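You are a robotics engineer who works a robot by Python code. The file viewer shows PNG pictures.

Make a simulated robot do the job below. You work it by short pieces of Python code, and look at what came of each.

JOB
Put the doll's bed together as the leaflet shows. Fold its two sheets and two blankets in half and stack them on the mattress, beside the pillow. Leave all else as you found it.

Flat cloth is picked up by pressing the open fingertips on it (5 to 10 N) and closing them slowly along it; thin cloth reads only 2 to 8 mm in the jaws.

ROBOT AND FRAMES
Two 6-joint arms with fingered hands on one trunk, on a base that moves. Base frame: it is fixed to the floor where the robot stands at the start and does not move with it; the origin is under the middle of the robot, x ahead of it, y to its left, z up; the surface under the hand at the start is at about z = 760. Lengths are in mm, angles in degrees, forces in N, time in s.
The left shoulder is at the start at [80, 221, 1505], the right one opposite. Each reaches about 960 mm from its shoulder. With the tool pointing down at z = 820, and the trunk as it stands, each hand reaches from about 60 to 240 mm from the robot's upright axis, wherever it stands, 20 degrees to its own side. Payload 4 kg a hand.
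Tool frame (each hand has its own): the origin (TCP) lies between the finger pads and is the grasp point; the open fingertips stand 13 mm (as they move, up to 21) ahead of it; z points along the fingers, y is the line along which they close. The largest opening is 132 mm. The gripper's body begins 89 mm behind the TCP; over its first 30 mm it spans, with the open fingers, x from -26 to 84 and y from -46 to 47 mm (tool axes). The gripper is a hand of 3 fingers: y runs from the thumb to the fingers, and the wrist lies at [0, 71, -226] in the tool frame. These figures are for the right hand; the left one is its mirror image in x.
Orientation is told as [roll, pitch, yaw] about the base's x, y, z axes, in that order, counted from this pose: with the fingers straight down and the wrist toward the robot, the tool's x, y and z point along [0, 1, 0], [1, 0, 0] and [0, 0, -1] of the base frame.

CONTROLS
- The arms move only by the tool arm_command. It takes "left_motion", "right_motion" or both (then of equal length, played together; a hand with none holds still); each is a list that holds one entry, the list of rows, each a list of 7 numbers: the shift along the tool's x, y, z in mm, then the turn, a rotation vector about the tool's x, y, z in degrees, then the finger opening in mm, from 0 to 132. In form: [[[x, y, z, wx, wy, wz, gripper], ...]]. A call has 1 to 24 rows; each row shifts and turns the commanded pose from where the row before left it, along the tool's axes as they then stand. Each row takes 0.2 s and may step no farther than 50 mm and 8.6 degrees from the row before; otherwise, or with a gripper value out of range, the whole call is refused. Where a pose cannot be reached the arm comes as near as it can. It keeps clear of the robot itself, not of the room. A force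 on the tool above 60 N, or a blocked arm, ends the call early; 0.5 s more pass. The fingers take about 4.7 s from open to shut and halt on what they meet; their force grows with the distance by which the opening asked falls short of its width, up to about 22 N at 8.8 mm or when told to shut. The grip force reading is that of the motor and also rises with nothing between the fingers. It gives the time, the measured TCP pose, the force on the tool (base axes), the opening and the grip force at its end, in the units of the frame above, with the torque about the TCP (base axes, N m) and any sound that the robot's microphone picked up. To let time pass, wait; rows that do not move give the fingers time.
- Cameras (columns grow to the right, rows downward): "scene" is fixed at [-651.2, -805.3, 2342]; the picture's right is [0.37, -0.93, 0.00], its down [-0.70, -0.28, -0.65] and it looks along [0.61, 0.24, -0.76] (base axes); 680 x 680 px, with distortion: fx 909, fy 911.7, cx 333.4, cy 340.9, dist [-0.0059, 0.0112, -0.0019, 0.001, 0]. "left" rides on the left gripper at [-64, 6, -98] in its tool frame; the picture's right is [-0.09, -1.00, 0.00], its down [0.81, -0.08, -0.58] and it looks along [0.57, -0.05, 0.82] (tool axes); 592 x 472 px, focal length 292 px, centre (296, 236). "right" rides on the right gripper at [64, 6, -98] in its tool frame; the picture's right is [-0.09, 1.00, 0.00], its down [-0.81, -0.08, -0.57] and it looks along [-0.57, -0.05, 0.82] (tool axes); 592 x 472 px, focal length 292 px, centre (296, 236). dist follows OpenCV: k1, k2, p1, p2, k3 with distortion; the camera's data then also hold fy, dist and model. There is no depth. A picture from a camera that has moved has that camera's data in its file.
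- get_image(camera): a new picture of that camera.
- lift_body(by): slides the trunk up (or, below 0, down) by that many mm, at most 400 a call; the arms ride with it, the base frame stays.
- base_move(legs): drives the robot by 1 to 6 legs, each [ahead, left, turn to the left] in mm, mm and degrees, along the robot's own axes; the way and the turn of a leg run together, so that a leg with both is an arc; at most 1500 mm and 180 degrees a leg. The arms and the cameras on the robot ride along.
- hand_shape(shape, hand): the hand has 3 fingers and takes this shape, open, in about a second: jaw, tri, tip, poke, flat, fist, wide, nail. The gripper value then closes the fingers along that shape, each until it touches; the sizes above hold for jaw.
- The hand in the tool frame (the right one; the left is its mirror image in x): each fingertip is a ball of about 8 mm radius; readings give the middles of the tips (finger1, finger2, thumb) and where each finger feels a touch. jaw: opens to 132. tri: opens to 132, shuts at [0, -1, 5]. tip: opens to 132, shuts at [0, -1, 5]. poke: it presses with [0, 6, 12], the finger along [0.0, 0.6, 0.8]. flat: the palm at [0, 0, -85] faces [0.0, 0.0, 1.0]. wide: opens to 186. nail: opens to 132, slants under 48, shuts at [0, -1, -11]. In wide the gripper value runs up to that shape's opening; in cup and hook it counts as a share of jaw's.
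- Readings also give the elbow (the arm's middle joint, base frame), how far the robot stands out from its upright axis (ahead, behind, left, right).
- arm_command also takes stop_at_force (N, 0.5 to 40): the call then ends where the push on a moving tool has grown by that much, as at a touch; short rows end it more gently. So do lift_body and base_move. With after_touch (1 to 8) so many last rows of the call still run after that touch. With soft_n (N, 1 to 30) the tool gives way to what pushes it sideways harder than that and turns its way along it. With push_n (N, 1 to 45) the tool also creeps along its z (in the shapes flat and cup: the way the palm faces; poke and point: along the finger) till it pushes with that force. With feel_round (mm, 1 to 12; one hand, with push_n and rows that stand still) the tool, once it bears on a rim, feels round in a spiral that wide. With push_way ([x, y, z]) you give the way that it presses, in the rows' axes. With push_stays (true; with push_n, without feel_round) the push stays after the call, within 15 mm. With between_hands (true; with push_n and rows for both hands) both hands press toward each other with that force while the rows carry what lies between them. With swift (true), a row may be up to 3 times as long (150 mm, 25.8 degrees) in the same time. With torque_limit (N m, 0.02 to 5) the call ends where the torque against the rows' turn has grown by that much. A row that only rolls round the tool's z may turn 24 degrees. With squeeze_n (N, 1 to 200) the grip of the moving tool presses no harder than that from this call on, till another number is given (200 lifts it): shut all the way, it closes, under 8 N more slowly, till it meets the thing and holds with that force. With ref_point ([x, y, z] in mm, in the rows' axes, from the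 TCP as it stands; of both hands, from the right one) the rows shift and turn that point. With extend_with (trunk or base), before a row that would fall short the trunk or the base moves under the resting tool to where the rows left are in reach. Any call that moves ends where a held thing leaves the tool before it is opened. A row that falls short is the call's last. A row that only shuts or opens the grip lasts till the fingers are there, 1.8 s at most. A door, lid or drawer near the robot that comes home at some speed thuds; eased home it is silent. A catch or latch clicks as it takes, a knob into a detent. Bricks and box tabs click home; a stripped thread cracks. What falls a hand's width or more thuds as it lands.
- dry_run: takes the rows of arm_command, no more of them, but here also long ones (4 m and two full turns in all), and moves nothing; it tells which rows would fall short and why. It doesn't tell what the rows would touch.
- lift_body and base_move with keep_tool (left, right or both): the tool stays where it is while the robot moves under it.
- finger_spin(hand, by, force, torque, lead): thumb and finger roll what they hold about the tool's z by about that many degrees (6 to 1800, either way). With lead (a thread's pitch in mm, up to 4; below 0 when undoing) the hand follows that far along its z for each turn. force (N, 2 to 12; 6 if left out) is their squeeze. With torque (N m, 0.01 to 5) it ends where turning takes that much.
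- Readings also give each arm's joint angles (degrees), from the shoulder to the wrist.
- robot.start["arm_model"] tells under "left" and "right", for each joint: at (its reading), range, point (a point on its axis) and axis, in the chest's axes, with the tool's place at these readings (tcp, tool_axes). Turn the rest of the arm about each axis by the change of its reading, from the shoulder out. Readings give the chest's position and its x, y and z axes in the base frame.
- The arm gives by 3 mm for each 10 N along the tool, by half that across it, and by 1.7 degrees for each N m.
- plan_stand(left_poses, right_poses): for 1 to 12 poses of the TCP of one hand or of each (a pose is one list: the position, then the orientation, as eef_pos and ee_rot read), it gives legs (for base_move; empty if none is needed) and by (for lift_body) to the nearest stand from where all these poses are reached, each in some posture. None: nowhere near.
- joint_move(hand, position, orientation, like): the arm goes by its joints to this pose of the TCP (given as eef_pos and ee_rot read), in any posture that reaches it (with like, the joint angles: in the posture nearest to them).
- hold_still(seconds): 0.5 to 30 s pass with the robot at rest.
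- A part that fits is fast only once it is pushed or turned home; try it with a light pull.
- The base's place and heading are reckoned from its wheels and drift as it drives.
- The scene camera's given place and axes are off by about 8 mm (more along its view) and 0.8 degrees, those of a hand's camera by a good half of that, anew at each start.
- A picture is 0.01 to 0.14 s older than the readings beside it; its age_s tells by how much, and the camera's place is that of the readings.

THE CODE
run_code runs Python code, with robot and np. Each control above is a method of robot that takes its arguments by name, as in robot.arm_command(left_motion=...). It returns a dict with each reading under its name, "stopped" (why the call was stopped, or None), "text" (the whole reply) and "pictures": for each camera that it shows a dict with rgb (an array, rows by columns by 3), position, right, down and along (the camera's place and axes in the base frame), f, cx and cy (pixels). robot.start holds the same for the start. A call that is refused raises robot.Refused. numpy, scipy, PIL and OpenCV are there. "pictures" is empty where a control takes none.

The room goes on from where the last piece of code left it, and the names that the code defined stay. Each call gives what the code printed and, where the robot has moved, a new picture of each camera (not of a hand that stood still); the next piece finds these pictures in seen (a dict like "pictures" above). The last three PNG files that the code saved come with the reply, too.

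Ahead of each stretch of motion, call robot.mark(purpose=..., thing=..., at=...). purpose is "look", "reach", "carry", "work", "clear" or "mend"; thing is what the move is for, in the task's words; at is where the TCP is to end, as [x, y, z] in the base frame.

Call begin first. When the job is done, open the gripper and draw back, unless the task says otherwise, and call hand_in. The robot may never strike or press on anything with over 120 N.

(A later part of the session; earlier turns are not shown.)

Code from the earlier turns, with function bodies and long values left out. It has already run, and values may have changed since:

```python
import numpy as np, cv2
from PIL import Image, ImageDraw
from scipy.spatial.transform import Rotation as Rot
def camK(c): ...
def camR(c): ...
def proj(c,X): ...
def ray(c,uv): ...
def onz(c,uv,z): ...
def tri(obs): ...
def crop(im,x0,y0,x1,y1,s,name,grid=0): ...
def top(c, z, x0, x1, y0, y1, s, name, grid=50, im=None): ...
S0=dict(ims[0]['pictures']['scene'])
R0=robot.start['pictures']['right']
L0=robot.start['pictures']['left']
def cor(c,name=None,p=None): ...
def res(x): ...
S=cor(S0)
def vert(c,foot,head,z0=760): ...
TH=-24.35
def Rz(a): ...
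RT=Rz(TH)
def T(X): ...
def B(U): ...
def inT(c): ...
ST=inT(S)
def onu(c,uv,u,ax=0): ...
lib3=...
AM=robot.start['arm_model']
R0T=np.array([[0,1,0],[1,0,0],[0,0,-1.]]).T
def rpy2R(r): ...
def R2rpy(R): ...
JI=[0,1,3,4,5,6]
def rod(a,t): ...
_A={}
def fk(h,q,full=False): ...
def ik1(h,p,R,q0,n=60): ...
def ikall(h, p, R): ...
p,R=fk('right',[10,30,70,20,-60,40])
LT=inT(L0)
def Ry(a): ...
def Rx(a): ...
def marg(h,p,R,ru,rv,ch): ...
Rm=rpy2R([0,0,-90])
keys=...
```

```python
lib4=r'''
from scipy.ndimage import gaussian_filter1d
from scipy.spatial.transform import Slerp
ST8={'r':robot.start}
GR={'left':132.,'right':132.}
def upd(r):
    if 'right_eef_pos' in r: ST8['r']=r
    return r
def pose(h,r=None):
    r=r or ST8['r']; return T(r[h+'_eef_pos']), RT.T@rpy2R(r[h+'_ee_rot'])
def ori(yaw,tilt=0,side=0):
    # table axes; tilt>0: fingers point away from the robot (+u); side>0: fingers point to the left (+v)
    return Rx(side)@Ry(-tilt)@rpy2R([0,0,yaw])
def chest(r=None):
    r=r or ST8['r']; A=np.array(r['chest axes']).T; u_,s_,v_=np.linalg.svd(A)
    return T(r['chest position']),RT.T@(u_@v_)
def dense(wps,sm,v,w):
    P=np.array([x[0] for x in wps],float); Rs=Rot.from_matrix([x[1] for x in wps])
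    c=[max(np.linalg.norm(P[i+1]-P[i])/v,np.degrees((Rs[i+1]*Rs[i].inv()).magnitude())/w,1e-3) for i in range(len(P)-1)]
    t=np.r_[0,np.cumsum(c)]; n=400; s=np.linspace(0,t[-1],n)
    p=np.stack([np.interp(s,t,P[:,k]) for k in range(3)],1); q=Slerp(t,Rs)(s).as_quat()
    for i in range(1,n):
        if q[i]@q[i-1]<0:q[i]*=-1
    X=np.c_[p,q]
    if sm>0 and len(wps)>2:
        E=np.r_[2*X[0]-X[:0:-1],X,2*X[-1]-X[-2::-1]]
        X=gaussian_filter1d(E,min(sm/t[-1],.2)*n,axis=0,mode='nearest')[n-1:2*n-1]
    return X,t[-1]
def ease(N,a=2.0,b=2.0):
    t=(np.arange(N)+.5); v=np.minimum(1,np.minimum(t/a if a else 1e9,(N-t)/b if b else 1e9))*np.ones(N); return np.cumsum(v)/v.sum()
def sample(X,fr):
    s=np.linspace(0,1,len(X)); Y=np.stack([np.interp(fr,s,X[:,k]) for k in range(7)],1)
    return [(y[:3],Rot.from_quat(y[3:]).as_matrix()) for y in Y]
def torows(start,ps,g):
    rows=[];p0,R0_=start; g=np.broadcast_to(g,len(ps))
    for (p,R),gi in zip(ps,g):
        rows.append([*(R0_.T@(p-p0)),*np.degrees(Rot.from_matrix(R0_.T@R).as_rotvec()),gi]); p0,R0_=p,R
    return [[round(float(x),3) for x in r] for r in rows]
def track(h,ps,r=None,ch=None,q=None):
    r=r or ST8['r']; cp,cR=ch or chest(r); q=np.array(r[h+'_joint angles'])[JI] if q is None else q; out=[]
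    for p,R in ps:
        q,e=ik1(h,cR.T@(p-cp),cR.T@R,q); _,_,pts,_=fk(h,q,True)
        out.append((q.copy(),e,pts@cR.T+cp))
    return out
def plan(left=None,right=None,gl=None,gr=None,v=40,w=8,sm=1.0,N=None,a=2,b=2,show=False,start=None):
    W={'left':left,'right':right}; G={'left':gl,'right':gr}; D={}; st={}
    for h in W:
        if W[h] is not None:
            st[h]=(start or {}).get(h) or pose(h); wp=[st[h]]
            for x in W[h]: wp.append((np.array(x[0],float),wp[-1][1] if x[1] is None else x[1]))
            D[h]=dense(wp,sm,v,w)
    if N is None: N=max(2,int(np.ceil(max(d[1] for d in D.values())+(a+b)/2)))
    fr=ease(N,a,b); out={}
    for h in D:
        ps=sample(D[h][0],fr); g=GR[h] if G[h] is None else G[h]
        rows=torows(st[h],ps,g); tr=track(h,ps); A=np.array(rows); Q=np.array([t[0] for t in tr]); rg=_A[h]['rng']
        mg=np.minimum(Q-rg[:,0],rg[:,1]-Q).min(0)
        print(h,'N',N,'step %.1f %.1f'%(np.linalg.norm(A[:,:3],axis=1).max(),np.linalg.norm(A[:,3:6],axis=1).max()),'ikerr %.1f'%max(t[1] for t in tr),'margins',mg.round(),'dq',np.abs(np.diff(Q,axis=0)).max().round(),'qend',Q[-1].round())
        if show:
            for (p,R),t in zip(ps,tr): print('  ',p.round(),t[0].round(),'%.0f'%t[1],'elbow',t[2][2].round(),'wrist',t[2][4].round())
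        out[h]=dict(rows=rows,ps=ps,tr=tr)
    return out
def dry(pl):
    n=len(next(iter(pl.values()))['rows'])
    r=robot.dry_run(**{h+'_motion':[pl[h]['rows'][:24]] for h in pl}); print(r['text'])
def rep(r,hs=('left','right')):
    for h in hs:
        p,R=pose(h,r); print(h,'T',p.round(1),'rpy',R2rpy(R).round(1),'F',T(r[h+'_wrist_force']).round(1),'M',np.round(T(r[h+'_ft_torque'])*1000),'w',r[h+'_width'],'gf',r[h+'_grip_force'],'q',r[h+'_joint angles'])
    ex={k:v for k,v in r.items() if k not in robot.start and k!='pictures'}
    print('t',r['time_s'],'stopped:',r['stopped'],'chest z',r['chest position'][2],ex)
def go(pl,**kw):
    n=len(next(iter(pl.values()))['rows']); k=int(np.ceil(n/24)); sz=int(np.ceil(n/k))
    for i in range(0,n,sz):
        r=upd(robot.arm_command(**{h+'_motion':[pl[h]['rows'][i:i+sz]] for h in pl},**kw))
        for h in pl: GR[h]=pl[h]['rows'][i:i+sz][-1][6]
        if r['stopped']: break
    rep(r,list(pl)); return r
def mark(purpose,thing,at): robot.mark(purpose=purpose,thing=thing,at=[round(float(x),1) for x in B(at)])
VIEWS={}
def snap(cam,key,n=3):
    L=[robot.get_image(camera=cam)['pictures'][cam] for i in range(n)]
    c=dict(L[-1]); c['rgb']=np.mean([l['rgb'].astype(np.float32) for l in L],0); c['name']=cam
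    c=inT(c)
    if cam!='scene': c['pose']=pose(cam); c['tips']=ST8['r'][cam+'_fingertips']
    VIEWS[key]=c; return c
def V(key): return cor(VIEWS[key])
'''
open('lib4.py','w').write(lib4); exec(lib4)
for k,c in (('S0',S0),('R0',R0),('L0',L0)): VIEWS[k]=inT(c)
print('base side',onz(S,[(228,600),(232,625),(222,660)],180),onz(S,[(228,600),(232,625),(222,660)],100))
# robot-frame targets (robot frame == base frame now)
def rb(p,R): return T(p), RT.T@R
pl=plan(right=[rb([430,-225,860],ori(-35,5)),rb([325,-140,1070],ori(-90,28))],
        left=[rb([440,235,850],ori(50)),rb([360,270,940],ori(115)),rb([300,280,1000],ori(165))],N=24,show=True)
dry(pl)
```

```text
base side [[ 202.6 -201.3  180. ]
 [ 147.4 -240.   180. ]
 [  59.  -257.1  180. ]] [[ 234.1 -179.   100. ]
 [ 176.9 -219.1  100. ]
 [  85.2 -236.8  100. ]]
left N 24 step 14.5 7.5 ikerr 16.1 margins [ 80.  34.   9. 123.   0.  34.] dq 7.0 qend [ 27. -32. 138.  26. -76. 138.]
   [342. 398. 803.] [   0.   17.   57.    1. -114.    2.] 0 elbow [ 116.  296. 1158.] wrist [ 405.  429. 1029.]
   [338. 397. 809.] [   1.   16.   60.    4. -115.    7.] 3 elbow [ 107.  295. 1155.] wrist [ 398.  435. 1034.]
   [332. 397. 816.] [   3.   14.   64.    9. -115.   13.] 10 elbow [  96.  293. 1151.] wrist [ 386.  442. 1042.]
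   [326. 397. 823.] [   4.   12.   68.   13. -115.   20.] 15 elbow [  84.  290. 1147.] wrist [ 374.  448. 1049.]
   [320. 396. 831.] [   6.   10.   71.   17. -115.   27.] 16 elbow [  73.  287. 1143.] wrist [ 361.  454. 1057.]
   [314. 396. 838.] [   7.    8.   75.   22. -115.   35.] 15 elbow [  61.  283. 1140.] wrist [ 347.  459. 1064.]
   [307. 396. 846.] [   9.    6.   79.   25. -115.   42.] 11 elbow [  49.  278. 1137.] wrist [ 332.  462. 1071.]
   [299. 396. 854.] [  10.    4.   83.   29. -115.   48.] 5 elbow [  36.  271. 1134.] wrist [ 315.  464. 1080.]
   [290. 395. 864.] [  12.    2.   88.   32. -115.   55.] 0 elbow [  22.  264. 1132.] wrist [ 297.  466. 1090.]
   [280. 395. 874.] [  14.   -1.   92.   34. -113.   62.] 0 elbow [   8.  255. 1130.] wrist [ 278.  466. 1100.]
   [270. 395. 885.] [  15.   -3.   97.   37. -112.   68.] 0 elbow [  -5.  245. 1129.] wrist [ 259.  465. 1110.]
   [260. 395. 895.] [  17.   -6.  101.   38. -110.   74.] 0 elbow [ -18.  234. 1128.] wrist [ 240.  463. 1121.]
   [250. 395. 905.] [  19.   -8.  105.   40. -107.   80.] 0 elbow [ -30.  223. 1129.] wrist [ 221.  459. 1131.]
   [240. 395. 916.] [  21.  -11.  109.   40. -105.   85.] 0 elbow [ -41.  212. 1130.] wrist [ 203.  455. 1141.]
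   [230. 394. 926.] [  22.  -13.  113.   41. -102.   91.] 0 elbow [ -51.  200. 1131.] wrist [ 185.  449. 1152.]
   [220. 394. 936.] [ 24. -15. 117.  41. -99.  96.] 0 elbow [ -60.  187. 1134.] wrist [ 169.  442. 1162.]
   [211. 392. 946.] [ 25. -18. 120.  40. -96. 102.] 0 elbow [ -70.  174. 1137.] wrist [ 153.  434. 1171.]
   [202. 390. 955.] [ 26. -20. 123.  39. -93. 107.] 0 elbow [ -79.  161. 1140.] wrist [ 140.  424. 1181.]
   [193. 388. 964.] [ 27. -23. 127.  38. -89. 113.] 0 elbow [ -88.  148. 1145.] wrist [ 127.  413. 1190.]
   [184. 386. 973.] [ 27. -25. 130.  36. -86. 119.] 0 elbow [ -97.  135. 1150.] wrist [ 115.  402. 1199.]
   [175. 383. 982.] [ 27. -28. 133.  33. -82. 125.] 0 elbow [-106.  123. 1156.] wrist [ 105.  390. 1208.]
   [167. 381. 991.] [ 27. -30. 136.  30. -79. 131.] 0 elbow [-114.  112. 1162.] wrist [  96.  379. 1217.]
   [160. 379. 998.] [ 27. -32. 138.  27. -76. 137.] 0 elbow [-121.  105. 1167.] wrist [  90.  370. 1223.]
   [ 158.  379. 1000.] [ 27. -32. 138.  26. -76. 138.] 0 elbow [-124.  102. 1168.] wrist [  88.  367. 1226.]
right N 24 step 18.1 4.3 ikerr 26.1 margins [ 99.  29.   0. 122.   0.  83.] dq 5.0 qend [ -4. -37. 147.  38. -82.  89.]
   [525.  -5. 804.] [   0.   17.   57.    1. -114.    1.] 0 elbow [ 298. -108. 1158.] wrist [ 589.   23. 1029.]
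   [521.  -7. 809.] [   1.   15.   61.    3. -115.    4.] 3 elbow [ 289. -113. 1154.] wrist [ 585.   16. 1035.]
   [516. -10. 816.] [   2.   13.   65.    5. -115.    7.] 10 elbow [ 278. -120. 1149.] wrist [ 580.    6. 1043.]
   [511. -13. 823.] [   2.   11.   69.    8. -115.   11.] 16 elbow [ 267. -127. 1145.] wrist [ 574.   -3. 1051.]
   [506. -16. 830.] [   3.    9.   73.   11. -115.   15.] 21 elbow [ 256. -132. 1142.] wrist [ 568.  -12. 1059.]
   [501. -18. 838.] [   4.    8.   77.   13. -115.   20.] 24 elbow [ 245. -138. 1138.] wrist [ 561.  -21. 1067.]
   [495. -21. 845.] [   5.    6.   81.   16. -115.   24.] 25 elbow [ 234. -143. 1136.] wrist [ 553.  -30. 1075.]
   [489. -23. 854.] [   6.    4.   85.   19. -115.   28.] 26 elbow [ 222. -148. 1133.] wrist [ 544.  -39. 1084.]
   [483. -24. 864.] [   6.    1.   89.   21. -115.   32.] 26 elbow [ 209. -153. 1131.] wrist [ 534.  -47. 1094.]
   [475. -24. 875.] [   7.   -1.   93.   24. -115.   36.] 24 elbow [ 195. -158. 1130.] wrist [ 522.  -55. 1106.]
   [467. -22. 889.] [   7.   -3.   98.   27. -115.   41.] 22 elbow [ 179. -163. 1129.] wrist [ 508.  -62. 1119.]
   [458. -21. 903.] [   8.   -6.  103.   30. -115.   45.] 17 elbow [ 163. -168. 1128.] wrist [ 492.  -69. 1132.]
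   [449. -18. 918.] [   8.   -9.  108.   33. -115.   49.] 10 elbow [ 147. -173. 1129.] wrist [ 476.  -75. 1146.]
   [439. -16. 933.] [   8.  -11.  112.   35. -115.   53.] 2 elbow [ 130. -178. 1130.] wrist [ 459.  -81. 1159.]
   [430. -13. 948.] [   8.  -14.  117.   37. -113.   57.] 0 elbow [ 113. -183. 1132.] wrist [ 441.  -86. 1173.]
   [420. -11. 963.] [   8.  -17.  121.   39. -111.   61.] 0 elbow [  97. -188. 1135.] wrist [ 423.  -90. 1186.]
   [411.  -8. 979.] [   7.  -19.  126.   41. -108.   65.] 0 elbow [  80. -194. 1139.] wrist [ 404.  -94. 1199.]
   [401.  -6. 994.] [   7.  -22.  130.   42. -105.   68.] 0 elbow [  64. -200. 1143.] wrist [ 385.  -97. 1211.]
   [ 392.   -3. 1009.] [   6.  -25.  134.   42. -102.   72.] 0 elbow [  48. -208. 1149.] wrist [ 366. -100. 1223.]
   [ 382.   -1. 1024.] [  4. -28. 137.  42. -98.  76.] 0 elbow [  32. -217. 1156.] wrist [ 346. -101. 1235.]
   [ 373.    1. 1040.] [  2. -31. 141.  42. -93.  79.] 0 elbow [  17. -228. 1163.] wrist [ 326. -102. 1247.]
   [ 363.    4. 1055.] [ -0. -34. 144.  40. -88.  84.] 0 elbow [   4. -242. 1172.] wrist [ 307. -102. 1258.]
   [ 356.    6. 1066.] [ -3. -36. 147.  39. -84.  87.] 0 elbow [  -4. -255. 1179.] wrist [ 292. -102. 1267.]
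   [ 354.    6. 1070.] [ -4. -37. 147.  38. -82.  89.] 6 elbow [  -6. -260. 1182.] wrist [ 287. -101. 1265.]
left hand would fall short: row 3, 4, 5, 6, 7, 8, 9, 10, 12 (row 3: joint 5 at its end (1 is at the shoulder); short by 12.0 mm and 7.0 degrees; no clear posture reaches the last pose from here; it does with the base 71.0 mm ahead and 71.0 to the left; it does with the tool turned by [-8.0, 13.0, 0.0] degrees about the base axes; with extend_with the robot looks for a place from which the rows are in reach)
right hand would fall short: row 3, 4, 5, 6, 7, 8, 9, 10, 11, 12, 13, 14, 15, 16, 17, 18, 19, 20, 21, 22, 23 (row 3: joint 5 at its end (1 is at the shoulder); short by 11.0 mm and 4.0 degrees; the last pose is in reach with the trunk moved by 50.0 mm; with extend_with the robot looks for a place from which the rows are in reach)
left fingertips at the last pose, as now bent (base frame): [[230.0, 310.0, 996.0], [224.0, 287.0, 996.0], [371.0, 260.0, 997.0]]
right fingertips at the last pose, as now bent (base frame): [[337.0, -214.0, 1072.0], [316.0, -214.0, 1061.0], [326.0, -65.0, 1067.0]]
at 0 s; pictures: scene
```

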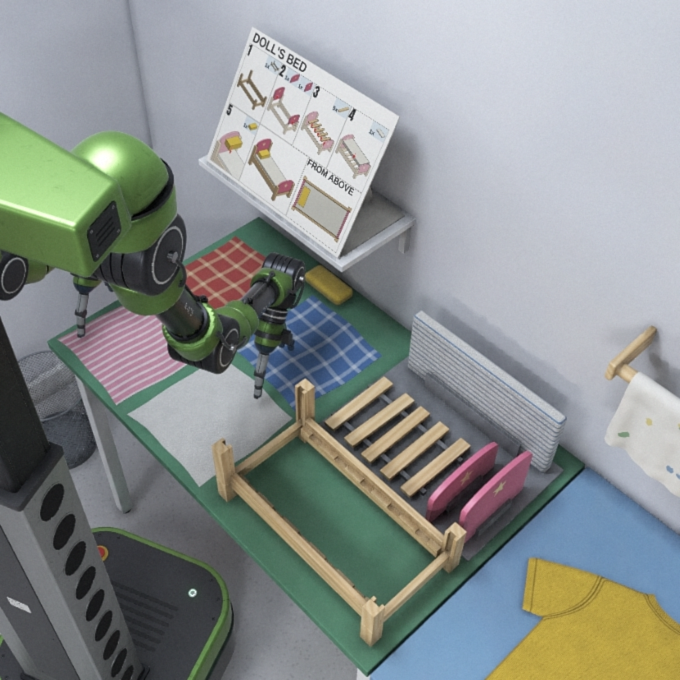

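```python
lib5=r'''
def qnow(h,r=None): return np.array((r or ST8['r'])[h+'_joint angles'])[JI]
def qfor(h,p,R,ch=None,like=None):
    cp,cR=ch or chest(); o=ikall(h,cR.T@(np.array(p,float)-cp),cR.T@R)
    if like is not None: o=sorted([x for x in o if x[0]>0],key=lambda x:np.abs(x[1]-like).max())
    return o[0][1]
def jwps(h,qs,end=None,n=12,ch=None):
    # waypoints along a joint-space line; the model's small error at the start fades out
    cp,cR=ch or chest(); out=[]
    for qa,qb in zip(qs[:-1],qs[1:]):
        for t in np.linspace(0,1,n+1)[1:]:
            p,R=fk(h,qa+(qb-qa)*t); out.append((cR@p+cp,cR@R))
    if end is not None: out[-1]=end
    return out
'''
open('lib5.py','w').write(lib5); exec(lib5)
tr_=rb([405,-110,1060],ori(-90,20)); tl_=rb([395,260,1000],ori(155))
qr=qfor('right',*tr_); ql=qfor('left',*tl_); print(qr,ql)
pl=plan(right=jwps('right',[qnow('right'),qr],tr_),left=jwps('left',[qnow('left'),ql],tl_),N=24,show=True,gr=60,gl=132)
dry(pl)
```

```text
[  -9.2  -15.6  135.6 -143.6   92.7  -77.3] [ 15.3 -16.8 128.3  25.  -80.  142.3]
left N 24 step 17.3 7.5 ikerr 0.1 margins [ 92.  49.  19. 139.   1.  30.] dq 7.0 qend [ 15. -17. 128.  25. -80. 142.]
   [343. 400. 802.] [   0.   17.   57.    0. -114.    2.] 0 elbow [ 115.  295. 1158.] wrist [ 405.  428. 1029.]
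   [343. 409. 805.] [   1.   16.   60.    1. -113.    7.] 0 elbow [ 106.  293. 1154.] wrist [ 398.  430. 1034.]
   [343. 420. 809.] [   2.   14.   64.    3. -111.   13.] 0 elbow [  96.  289. 1150.] wrist [ 389.  432. 1041.]
   [341. 431. 814.] [   2.   12.   67.    4. -110.   20.] 0 elbow [  86.  286. 1147.] wrist [ 381.  434. 1047.]
   [339. 440. 820.] [   3.   11.   70.    5. -108.   26.] 0 elbow [  77.  283. 1144.] wrist [ 372.  435. 1054.]
   [336. 449. 826.] [   4.    9.   74.    6. -107.   32.] 0 elbow [  68.  280. 1141.] wrist [ 363.  436. 1061.]
   [332. 457. 834.] [   4.    8.   77.    7. -105.   39.] 0 elbow [  59.  276. 1139.] wrist [ 355.  437. 1068.]
   [326. 463. 841.] [   5.    6.   80.    8. -103.   45.] 0 elbow [  50.  272. 1136.] wrist [ 345.  438. 1076.]
   [320. 468. 850.] [   6.    5.   83.    9. -102.   52.] 0 elbow [  41.  268. 1135.] wrist [ 336.  438. 1084.]
   [313. 471. 858.] [   6.    3.   86.   11. -100.   58.] 0 elbow [  32.  264. 1133.] wrist [ 326.  438. 1092.]
   [306. 473. 867.] [  7.   2.  90.  12. -99.  65.] 0 elbow [  23.  259. 1131.] wrist [ 316.  438. 1101.]
   [299. 474. 876.] [  8.   0.  93.  13. -97.  71.] 0 elbow [  15.  255. 1130.] wrist [ 306.  437. 1110.]
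   [292. 473. 885.] [  8.  -1.  96.  14. -96.  77.] 0 elbow [   6.  250. 1129.] wrist [ 296.  436. 1119.]
   [285. 470. 895.] [  9.  -3.  99.  15. -94.  84.] 0 elbow [  -2.  245. 1129.] wrist [ 285.  434. 1128.]
   [278. 466. 904.] [ 10.  -4. 102.  16. -93.  90.] 0 elbow [ -11.  239. 1128.] wrist [ 274.  432. 1138.]
   [272. 461. 914.] [ 10.  -6. 106.  17. -91.  97.] 0 elbow [ -19.  234. 1128.] wrist [ 263.  430. 1148.]
   [266. 455. 924.] [ 11.  -7. 109.  18. -90. 103.] 0 elbow [ -27.  228. 1128.] wrist [ 252.  427. 1159.]
   [262. 448. 935.] [ 12.  -9. 112.  20. -88. 110.] 0 elbow [ -35.  222. 1129.] wrist [ 241.  424. 1169.]
   [258. 439. 946.] [ 13. -10. 115.  21. -86. 116.] 0 elbow [ -43.  216. 1130.] wrist [ 229.  420. 1180.]
   [255. 430. 958.] [ 13. -12. 119.  22. -85. 123.] 0 elbow [ -50.  209. 1130.] wrist [ 218.  416. 1191.]
   [254. 420. 972.] [ 14. -14. 122.  23. -83. 129.] 0 elbow [ -58.  203. 1132.] wrist [ 206.  412. 1203.]
   [253. 410. 985.] [ 15. -15. 125.  24. -82. 136.] 0 elbow [ -65.  196. 1133.] wrist [ 194.  406. 1214.]
   [253. 402. 996.] [ 15. -16. 128.  25. -80. 141.] 0 elbow [ -71.  190. 1135.] wrist [ 185.  402. 1223.]
   [ 253.  400. 1000.] [ 15. -17. 128.  25. -80. 142.] 0 elbow [ -73.  188. 1135.] wrist [ 182.  401. 1226.]
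right N 24 step 46.4 13.7 ikerr 0.2 margins [98. 50. 11. 20.  3. 95.] dq 11.0 qend [  -9.  -16.  136. -144.   93.  -77.]
   [537.  -4. 803.] [  -0.   17.   58.   -2. -112.   -1.] 0 elbow [ 298. -107. 1158.] wrist [ 589.   26. 1032.]
   [571.  -2. 808.] [  -1.   16.   62.   -7. -106.   -4.] 0 elbow [ 289. -110. 1154.] wrist [ 583.   28. 1042.]
   [615.   1. 819.] [ -1.  14.  66. -14. -96.  -7.] 0 elbow [ 278. -114. 1150.] wrist [ 575.   29. 1050.]
   [655.   9. 840.] [ -2.  12.  69. -20. -87. -11.] 0 elbow [ 269. -117. 1147.] wrist [ 568.   29. 1059.]
   [690.  20. 869.] [ -2.  11.  73. -27. -77. -14.] 0 elbow [ 260. -120. 1144.] wrist [ 560.   29. 1067.]
   [716.  35. 905.] [ -3.   9.  76. -33. -68. -18.] 0 elbow [ 251. -124. 1141.] wrist [ 552.   29. 1075.]
   [733.  53. 943.] [ -3.   8.  79. -39. -59. -21.] 0 elbow [ 242. -128. 1139.] wrist [ 544.   28. 1084.]
   [741.  73. 983.] [ -3.   6.  83. -46. -50. -24.] 0 elbow [ 234. -131. 1137.] wrist [ 536.   27. 1092.]
   [ 739.   96. 1021.] [ -4.   5.  86. -52. -41. -28.] 0 elbow [ 226. -135. 1135.] wrist [ 528.   26. 1101.]
   [ 729.  119. 1057.] [ -4.   4.  89. -58. -31. -31.] 0 elbow [ 218. -139. 1133.] wrist [ 520.   24. 1111.]
   [ 712.  142. 1087.] [ -4.   2.  92. -65. -22. -34.] 0 elbow [ 209. -143. 1132.] wrist [ 511.   22. 1120.]
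   [ 689.  164. 1111.] [ -5.   1.  96. -71. -13. -37.] 0 elbow [ 202. -147. 1131.] wrist [ 503.   19. 1131.]
   [ 661.  183. 1128.] [ -5.  -1.  99. -79.  -4. -38.] 0 elbow [ 194. -152. 1130.] wrist [ 494.   16. 1141.]
   [ 631.  199. 1139.] [ -5.  -2. 102. -81.   5. -46.] 0 elbow [ 186. -156. 1129.] wrist [ 485.   13. 1153.]
   [ 599.  210. 1143.] [ -5.  -3. 106. -88.  14. -49.] 0 elbow [ 178. -160. 1129.] wrist [ 475.    9. 1164.]
   [ 567.  216. 1141.] [ -6.  -5. 109. -95.  23. -51.] 0 elbow [ 170. -165. 1128.] wrist [ 465.    6. 1176.]
   [ 537.  216. 1133.] [  -6.   -6.  113. -101.   32.  -55.] 0 elbow [ 162. -169. 1128.] wrist [ 455.    2. 1189.]
   [ 509.  210. 1121.] [  -6.   -7.  116. -108.   42.  -58.] 0 elbow [ 154. -174. 1128.] wrist [ 443.   -2. 1202.]
   [ 485.  196. 1107.] [  -7.   -9.  120. -115.   52.  -61.] 0 elbow [ 146. -179. 1129.] wrist [ 432.   -7. 1215.]
   [ 463.  175. 1092.] [  -7.  -10.  124. -121.   62.  -65.] 0 elbow [ 138. -184. 1130.] wrist [ 419.  -12. 1229.]
   [ 445.  146. 1078.] [  -8.  -12.  128. -128.   72.  -69.] 0 elbow [ 129. -190. 1131.] wrist [ 405.  -18. 1244.]
   [ 429.  109. 1068.] [  -8.  -14.  132. -136.   83.  -73.] 0 elbow [ 121. -196. 1132.] wrist [ 390.  -24. 1259.]
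   [ 418.   77. 1062.] [  -9.  -15.  135. -142.   90.  -76.] 0 elbow [ 113. -201. 1133.] wrist [ 378.  -28. 1269.]
   [ 414.   67. 1060.] [  -9.  -16.  136. -144.   93.  -77.] 0 elbow [ 110. -204. 1134.] wrist [ 373.  -29. 1272.]
every row is in reach
left fingertips at the last pose, as now bent (base frame): [[332.0, 302.0, 995.0], [322.0, 280.0, 995.0], [462.0, 228.0, 996.0]]
right fingertips at the last pose, as now bent (base frame): [[417.0, -184.0, 1060.0], [394.0, -184.0, 1052.0], [405.0, -35.0, 1057.0]]
at 0 s; pictures: scene
```

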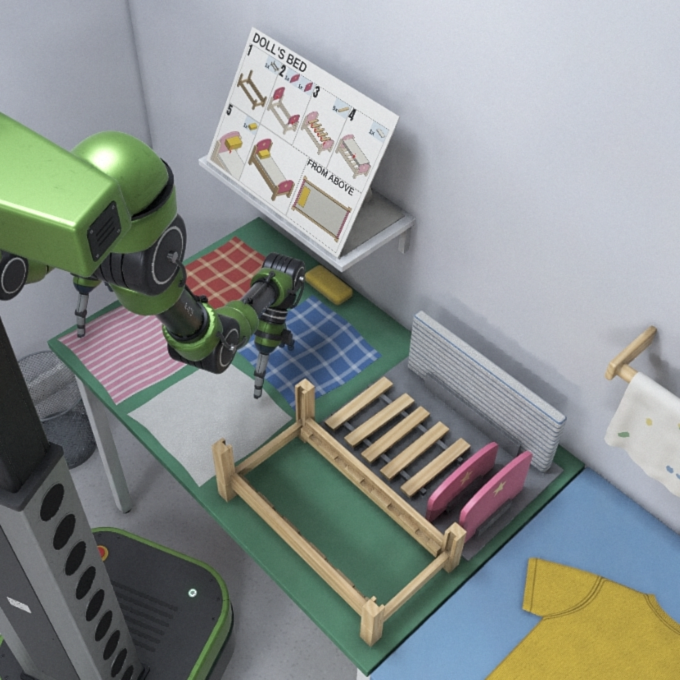

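```python
lib6=r'''
BOX={'table':([220,-614,700],[860,430,760]),'wall':([862,-1500,0],[1000,1500,2500]),
'shelf':([645,-92,1045],[880,395,1090]),'bracket':([820,-92,980],[880,-40,1050]),'leaf1':([655,-80,1080],[880,390,1200]),'leaf2':([700,-80,1200],[880,390,1450]),
'postHN':([256,-178,760],[284,-150,928]),'postHF':([465,-178,760],[494,-150,928]),'postFN':([256,-583,760],[284,-555,882]),'postFF':([465,-583,760],[494,-555,882]),
'railN':([262,-556,790],[284,-178,835]),'railF':([466,-556,790],[490,-178,835]),
'mattress':([771,-567,760],[798,-184,936]),'hboard':([510,-564,765],[708,-550,928]),'fboard':([512,-488,765],[708,-475,865])}
def spheres(h,p,R,w,pts):
    s=1 if h=='right' else -1; L=[]
    for x,sg in ((12,1),(-12,1),(0,-1)):
        a=np.array([x,sg*(w/2+8),5.]); m=np.array([x,sg*max(w/2+10,30+w/4),-45]); b=np.array([x,sg*35,-89.])
        for t in (0,.33,.66): L.append((a+(m-a)*t,8+4*t,'finger'))
        for t in (0,.5,1): L.append((m+(b-m)*t,13,'finger'))
    L+=[((0,18,-112),32,'palm'),((0,-18,-112),32,'palm'),((s*64,6,-108),24,'cam'),((0,5,-150),45,'flange'),((0,38,-187),45,'flange')]
    O=[(p+R@np.array(c,float),r,n) for c,r,n in L]
    O.append((pts[4],58,'wrist'))
    for t in (.2,.4,.6,.8,1): O.append((pts[4]+(pts[2]-pts[4])*t,55+10*t,'forearm'))
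    return O
def clear(pl,lim=25,skip=()):
    SP={}
    for h in pl:
        best={}; SP[h]=[]
        for i,((p,R),t,row) in enumerate(zip(pl[h]['ps'],pl[h]['tr'],pl[h]['rows'])):
            w=max(row[6],ST8['r'][h+'_width']-5*(i+1)); sp=spheres(h,p,R,w,t[2]); SP[h].append(sp)
            C=np.array([x[0] for x in sp]); rr=np.array([x[1] for x in sp])
            for n,(lo,hi) in BOX.items():
                if n in skip: continue
                d=np.linalg.norm(np.maximum(np.maximum(np.array(lo)-C,C-np.array(hi)),0),axis=1)-rr; j=d.argmin()
                if d[j]<best.get(n,(1e9,))[0]: best[n]=(round(float(d[j])),sp[j][2],i)
        print(h,'clearance',{n:b for n,b in best.items() if b[0]<lim})
    for h in ('left','right'):
        if h not in SP:
            p,R=pose(h); t=track(h,[(p,R)])[0]; SP[h]=[spheres(h,p,R,ST8['r'][h+'_width'],t[2])]*len(next(iter(pl.values()))['rows'])
    m=(1e9,)
    for i,(a,b) in enumerate(zip(SP['left'],SP['right'])):
        d=np.linalg.norm(np.array([x[0] for x in a])[:,None]-np.array([x[0] for x in b])[None],axis=2)-np.array([x[1] for x in a])[:,None]-np.array([x[1] for x in b])[None]
        j=np.unravel_index(d.argmin(),d.shape)
        if d.min()<m[0]: m=(round(float(d.min())),a[j[0]][2],b[j[1]][2],i)
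    print('arm to arm',m)
'''
open('lib6.py','w').write(lib6); exec(lib6)
qr=qfor('right',*tr_,like=qnow('right')); print(qr)
pl=plan(right=jwps('right',[qnow('right'),qr],tr_),left=jwps('left',[qnow('left'),ql],tl_),N=24,gr=70,gl=132)
print(np.array([p for p,R in pl['right']['ps']])[::3]); clear(pl,60); dry(pl)
```

```text
[ -9.2 -15.6 135.6  36.4 -92.7 102.7]
left N 24 step 17.3 7.5 ikerr 0.1 margins [ 92.  49.  19. 139.   1.  30.] dq 7.0 qend [ 15. -17. 128.  25. -80. 142.]
right N 24 step 22.0 4.6 ikerr 0.0 margins [ 98.  50.  11. 128.   1.  69.] dq 5.0 qend [ -9. -16. 136.  36. -93. 103.]
[[ 526.9   -3.3  803.4]
 [ 536.7    8.4  820.6]
 [ 541.9   20.2  844.5]
 [ 538.5   30.6  874.9]
 [ 525.5   39.7  910.6]
 [ 502.6   48.1  950.9]
 [ 470.    56.2  995.3]
 [ 429.    64.2 1043.4]]
left clearance {'table': (28, 'finger', 2)}
right clearance {'table': (30, 'finger', 0), 'shelf': (0, 'wrist', 0), 'leaf1': (25, 'wrist', 1)}
arm to arm (266, 'cam', 'cam', 0)
every row is in reach
left fingertips at the last pose, as now bent (base frame): [[332.0, 302.0, 995.0], [322.0, 280.0, 995.0], [462.0, 228.0, 996.0]]
right fingertips at the last pose, as now bent (base frame): [[417.0, -184.0, 1060.0], [394.0, -184.0, 1052.0], [405.0, -35.0, 1057.0]]
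at 0 s; pictures: scene
```

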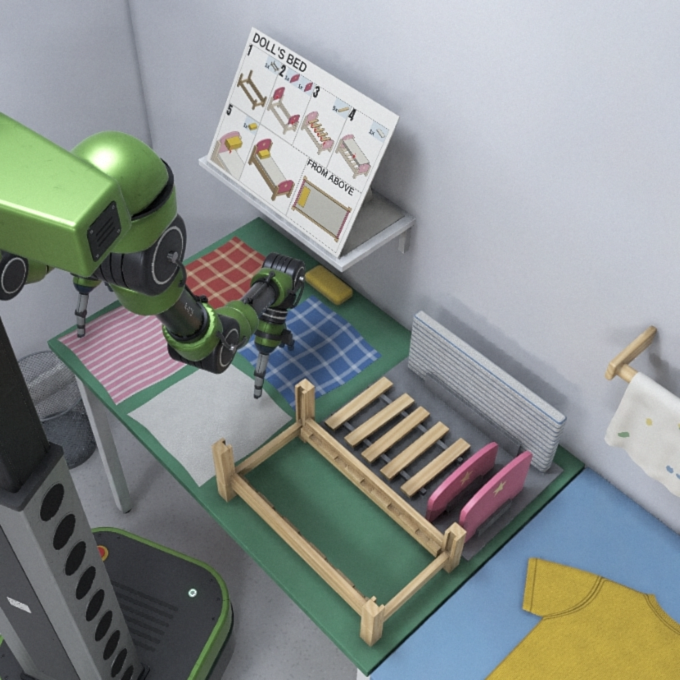

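```python
mark('reach','headboard',tr_[0])
r=go(pl)
snap('right','R1'); snap('left','L1'); snap('scene','S1')
def leg_to(u,v,head=TH):
    x,y,hd=ST8['r']['robot x, y, heading']; d=Rz(-hd)@(B([u,v,0])-[x,y,0]); dt=head-hd
    k=np.sinc(np.radians(dt)/2/np.pi); a=Rz(-dt/2)@d/k
    return [round(float(a[0]),1),round(float(a[1]),1),round(float(dt),2)]
lg=leg_to(75,-270); print(lg)
if not r['stopped']:
    mark('reach','headboard',[480,-380,1060])
    r=upd(robot.base_move(legs=[lg])); rep(r); print(r['robot x, y, heading'],T(r['robot x, y, heading'][:2]+[0]))
    snap('right','R2'); snap('left','L2'); snap('scene','S2')
```

```text
left T [ 252.2  399.3 1000.4] rpy [  0.2  -0.1 179.2] F [ 0.3 -0.3 -0.1] M [51. 34.  0.] w 131.8 gf 0.2 q [15.5, -16.8, 0.0, 128.5, 25.3, -80.4, 142.1]
right T [ 413.4   66.  1061.1] rpy [ 20.    0.  -65.8] F [-0.4  1.4 -0.8] M [-165.  -97.  -80.] w 68.9 gf 0.1 q [-9.2, -15.9, 0.0, 136.1, 36.4, -92.7, 103.0]
t 6.0 stopped: None chest z 1505.1 {"left joints allow a turn about the tool's z of": [50.0, -20.0], "right joints allow a turn about the tool's z of": [60.0, -30.0]}
[15.6, -281.4, -24.35]
left T [ 469.2  -17.8 1000.7] rpy [  0.1  -0.2 154.8] F [ 0.4 -0.  -0.3] M [ -2.  54. -20.] w 131.8 gf 0.1 q [15.5, -16.8, 0.0, 128.5, 25.2, -80.4, 142.1]
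right T [ 478.2 -388.2 1060.9] rpy [ 20.    0.1 -90.2] F [ 0.2  1.4 -0.2] M [-232.   27.  -80.] w 68.9 gf 0.1 q [-9.2, -15.9, 0.0, 136.1, 36.4, -92.8, 103.0]
t 8.5 stopped: None chest z 1505.1 {}
[-44.6, -280.4, -24.3] [  75.  -273.8    0. ]
at 9 s; pictures: scene, right, left
```

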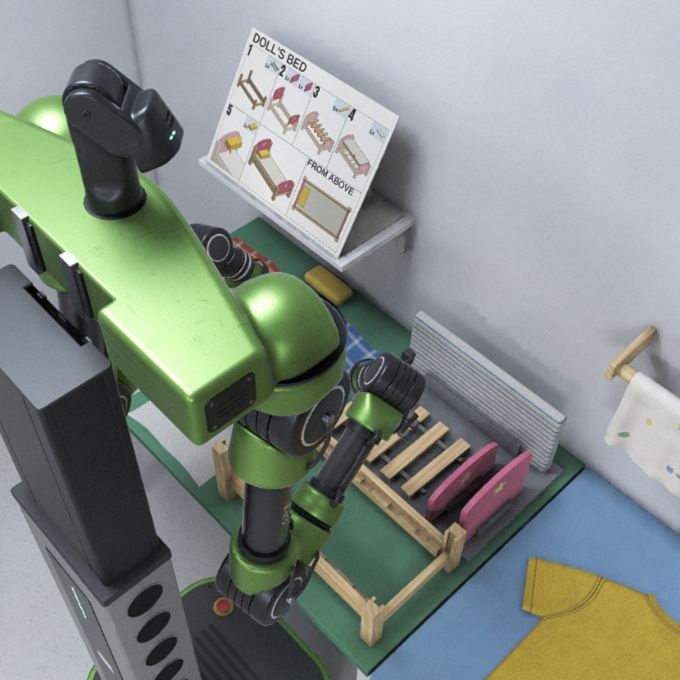

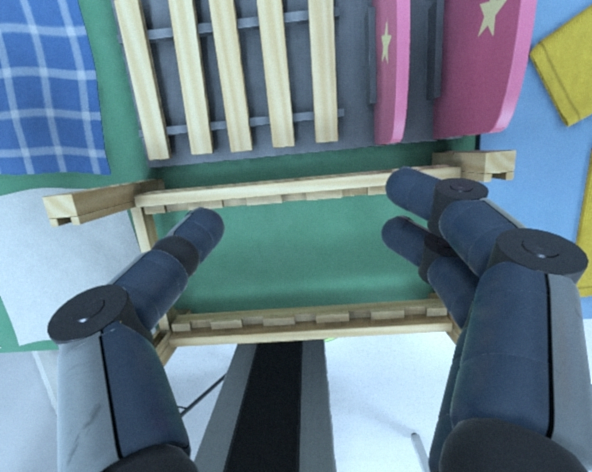

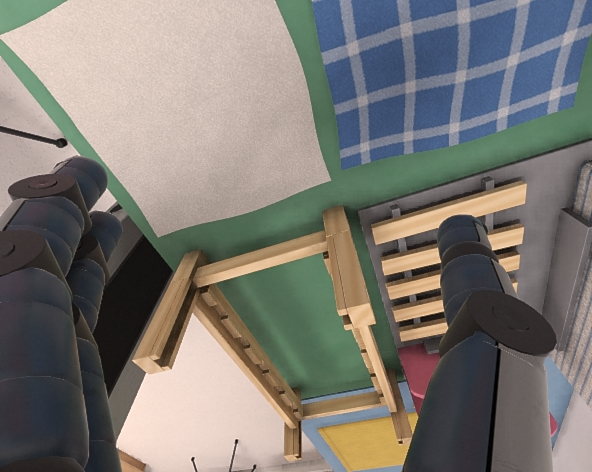

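```python
crop(VIEWS['R2']['rgb'],30,110,310,380,4.5,'a.png',20)
crop(VIEWS['R2']['rgb'],290,0,560,370,4,'b.png',20)
crop(VIEWS['L2']['rgb'],120,170,440,470,4,'c.png',20)
```

```text
at 9 s; pictures: a.png, b.png, c.png
```

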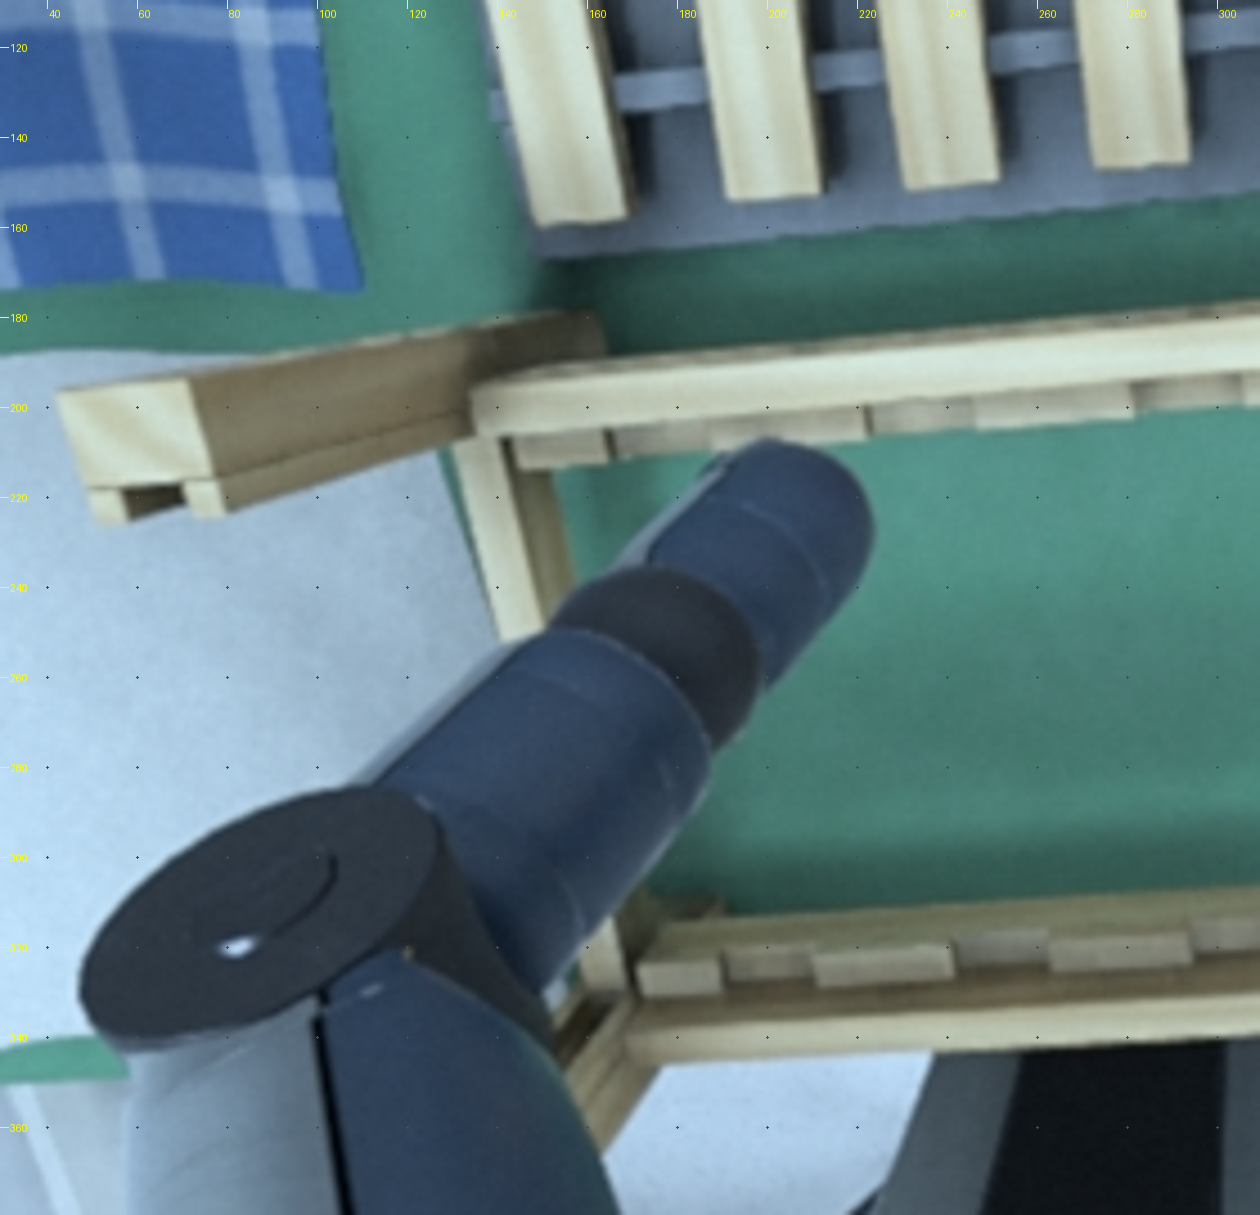

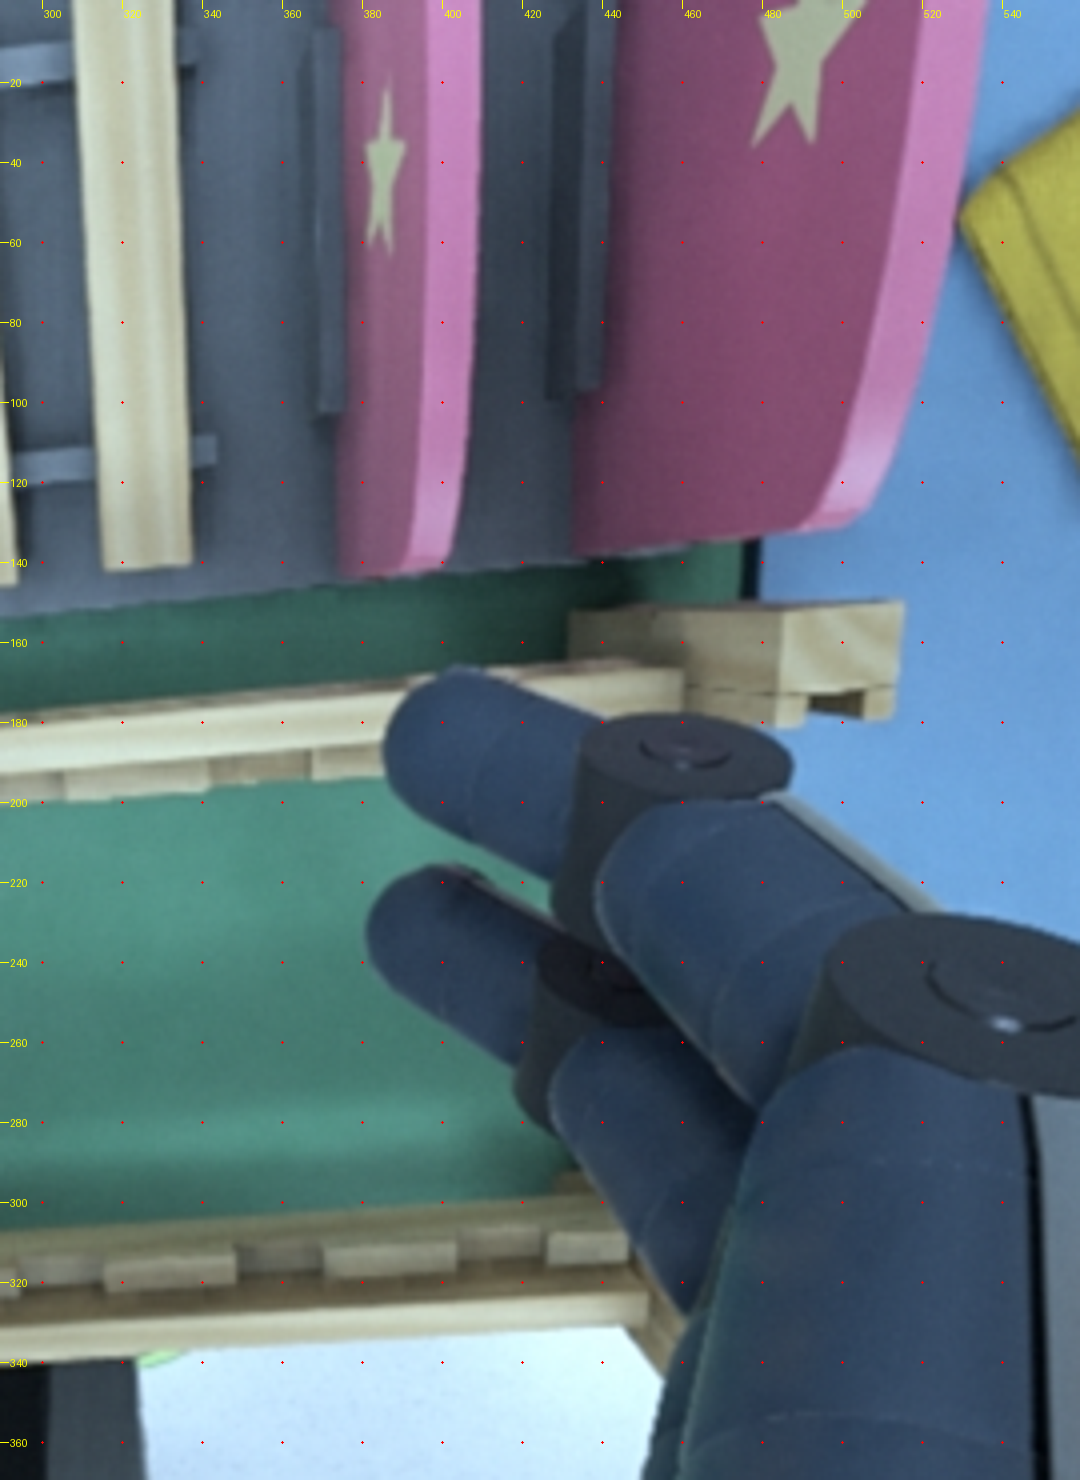

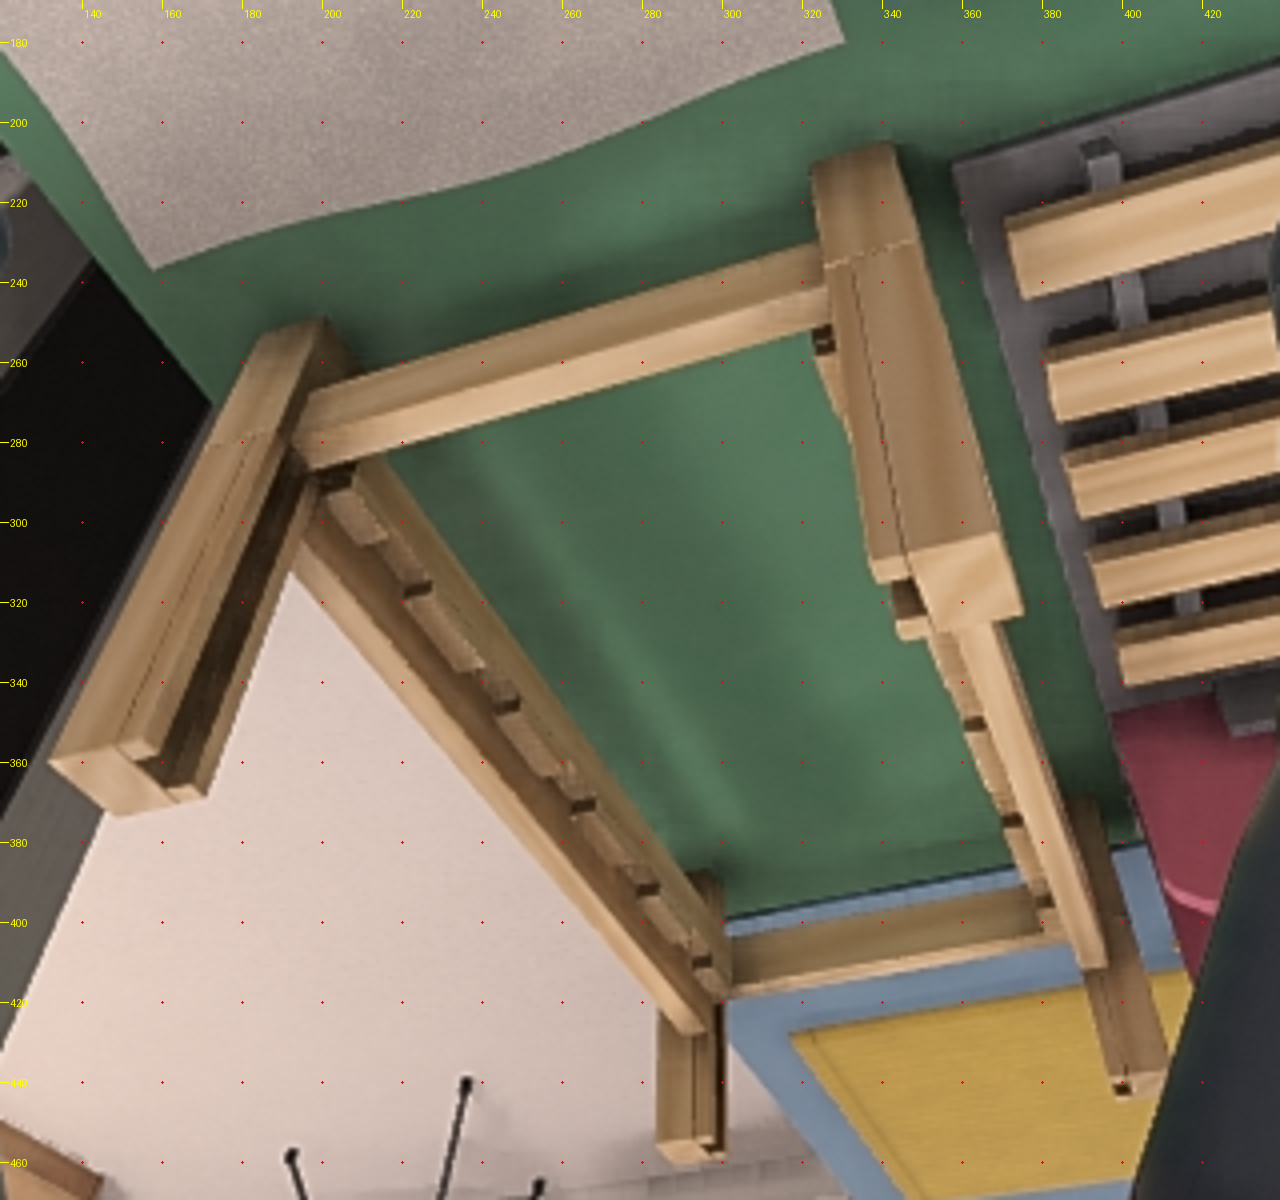

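```python
I=Image.new('RGB',(1184,944))
for i,k in enumerate(['R1','L1','R2','L2']): I.paste(Image.fromarray(VIEWS[k]['rgb'].clip(0,255).astype(np.uint8)),((i%2)*592,(i//2)*472))
I.save('a.png')
for k in ['R0','L0']:
    h=VIEWS[k]['name']; VIEWS[k]['pose']=pose(h,robot.start); VIEWS[k]['tips']=robot.start[h+'_fingertips']
def tipfit(key,show=None):
    # fit the silhouette of each fingertip ball; gives the pixel of its centre
    c=VIEWS[key]; p,R=c['pose']; out=[]
    for t in c['tips']:
        X=p+R@np.array(t); uv=proj(cor(c),X)[0]; out.append(uv)
    return np.array(out)
for k in ['R0','R1','R2','L0','L1','L2']: print(k,VIEWS[k]['tips'],tipfit(k).tolist())
def balls(key,name,box,s=5,cal=True):
    c=V(key) if cal else VIEWS[key]; I=crop(c['rgb'],*box,s,None,20); D=ImageDraw.Draw(I); p,R=c['pose']
    for t in c['tips']:
        X=p+R@np.array(t); d=X-c['position']; n=d/np.linalg.norm(d); e1=np.cross(n,[1,0,0]); e1/=np.linalg.norm(e1); e2=np.cross(n,e1)
        a=np.linspace(0,6.283,40); uv=proj(c,X+8*(np.outer(np.cos(a),e1)+np.outer(np.sin(a),e2)))
        for u in uv: 
            x,y=(u-box[:2]+.5)*s; D.ellipse([x-1,y-1,x+1,y+1],fill=(255,255,0))
    I.save(name)
balls('R2','b.png',(160,150,460,280),4.5)
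balls('L2','c.png',(40,140,520,280),2.9)
```

```text
R0 [[11.7, 73.6, 5.2], [-11.9, 74.1, 5.7], [-0.9, -75.0, 4.1]] [[486.2459022726903, 179.2859274039351], [471.3301689981493, 229.90269199529808], [121.63806639455177, 237.02259970271078]]
R1 [[12.0, 42.6, 5.8], [-12.2, 42.2, 5.1], [0.6, -43.6, 3.3]] [[404.39643225811926, 184.11828893575526], [397.173542181834, 236.36347981948055], [192.63977269965486, 229.11862092659382]]
R2 [[12.0, 42.6, 5.8], [-12.2, 42.2, 5.1], [0.6, -43.6, 3.3]] [[404.4581019612998, 183.71409469154267], [397.21016660371936, 236.0205394838819], [192.49007993650798, 228.86292301049343]]
L0 [[-11.2, 73.4, 5.1], [12.0, 74.3, 4.7], [-0.3, -74.1, 4.5]] [[105.46914292440508, 180.7751350357259], [118.09066853021844, 231.432649299524], [467.9323437326299, 234.70239749491645]]
L1 [[-11.2, 73.4, 5.1], [12.0, 74.3, 4.7], [-0.3, -74.1, 4.5]] [[106.1425240856193, 178.21414834382713], [118.71733425500673, 229.3415347332525], [470.1174635086845, 232.93520018896598]]
L2 [[-11.2, 73.4, 5.1], [12.0, 74.3, 4.7], [-0.3, -74.1, 4.5]] [[104.86046821219207, 178.18827804874095], [117.62286653615377, 229.31410262668726], [469.0102744588065, 232.6109007983429]]
at 9 s; pictures: a.png, b.png, c.png
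```

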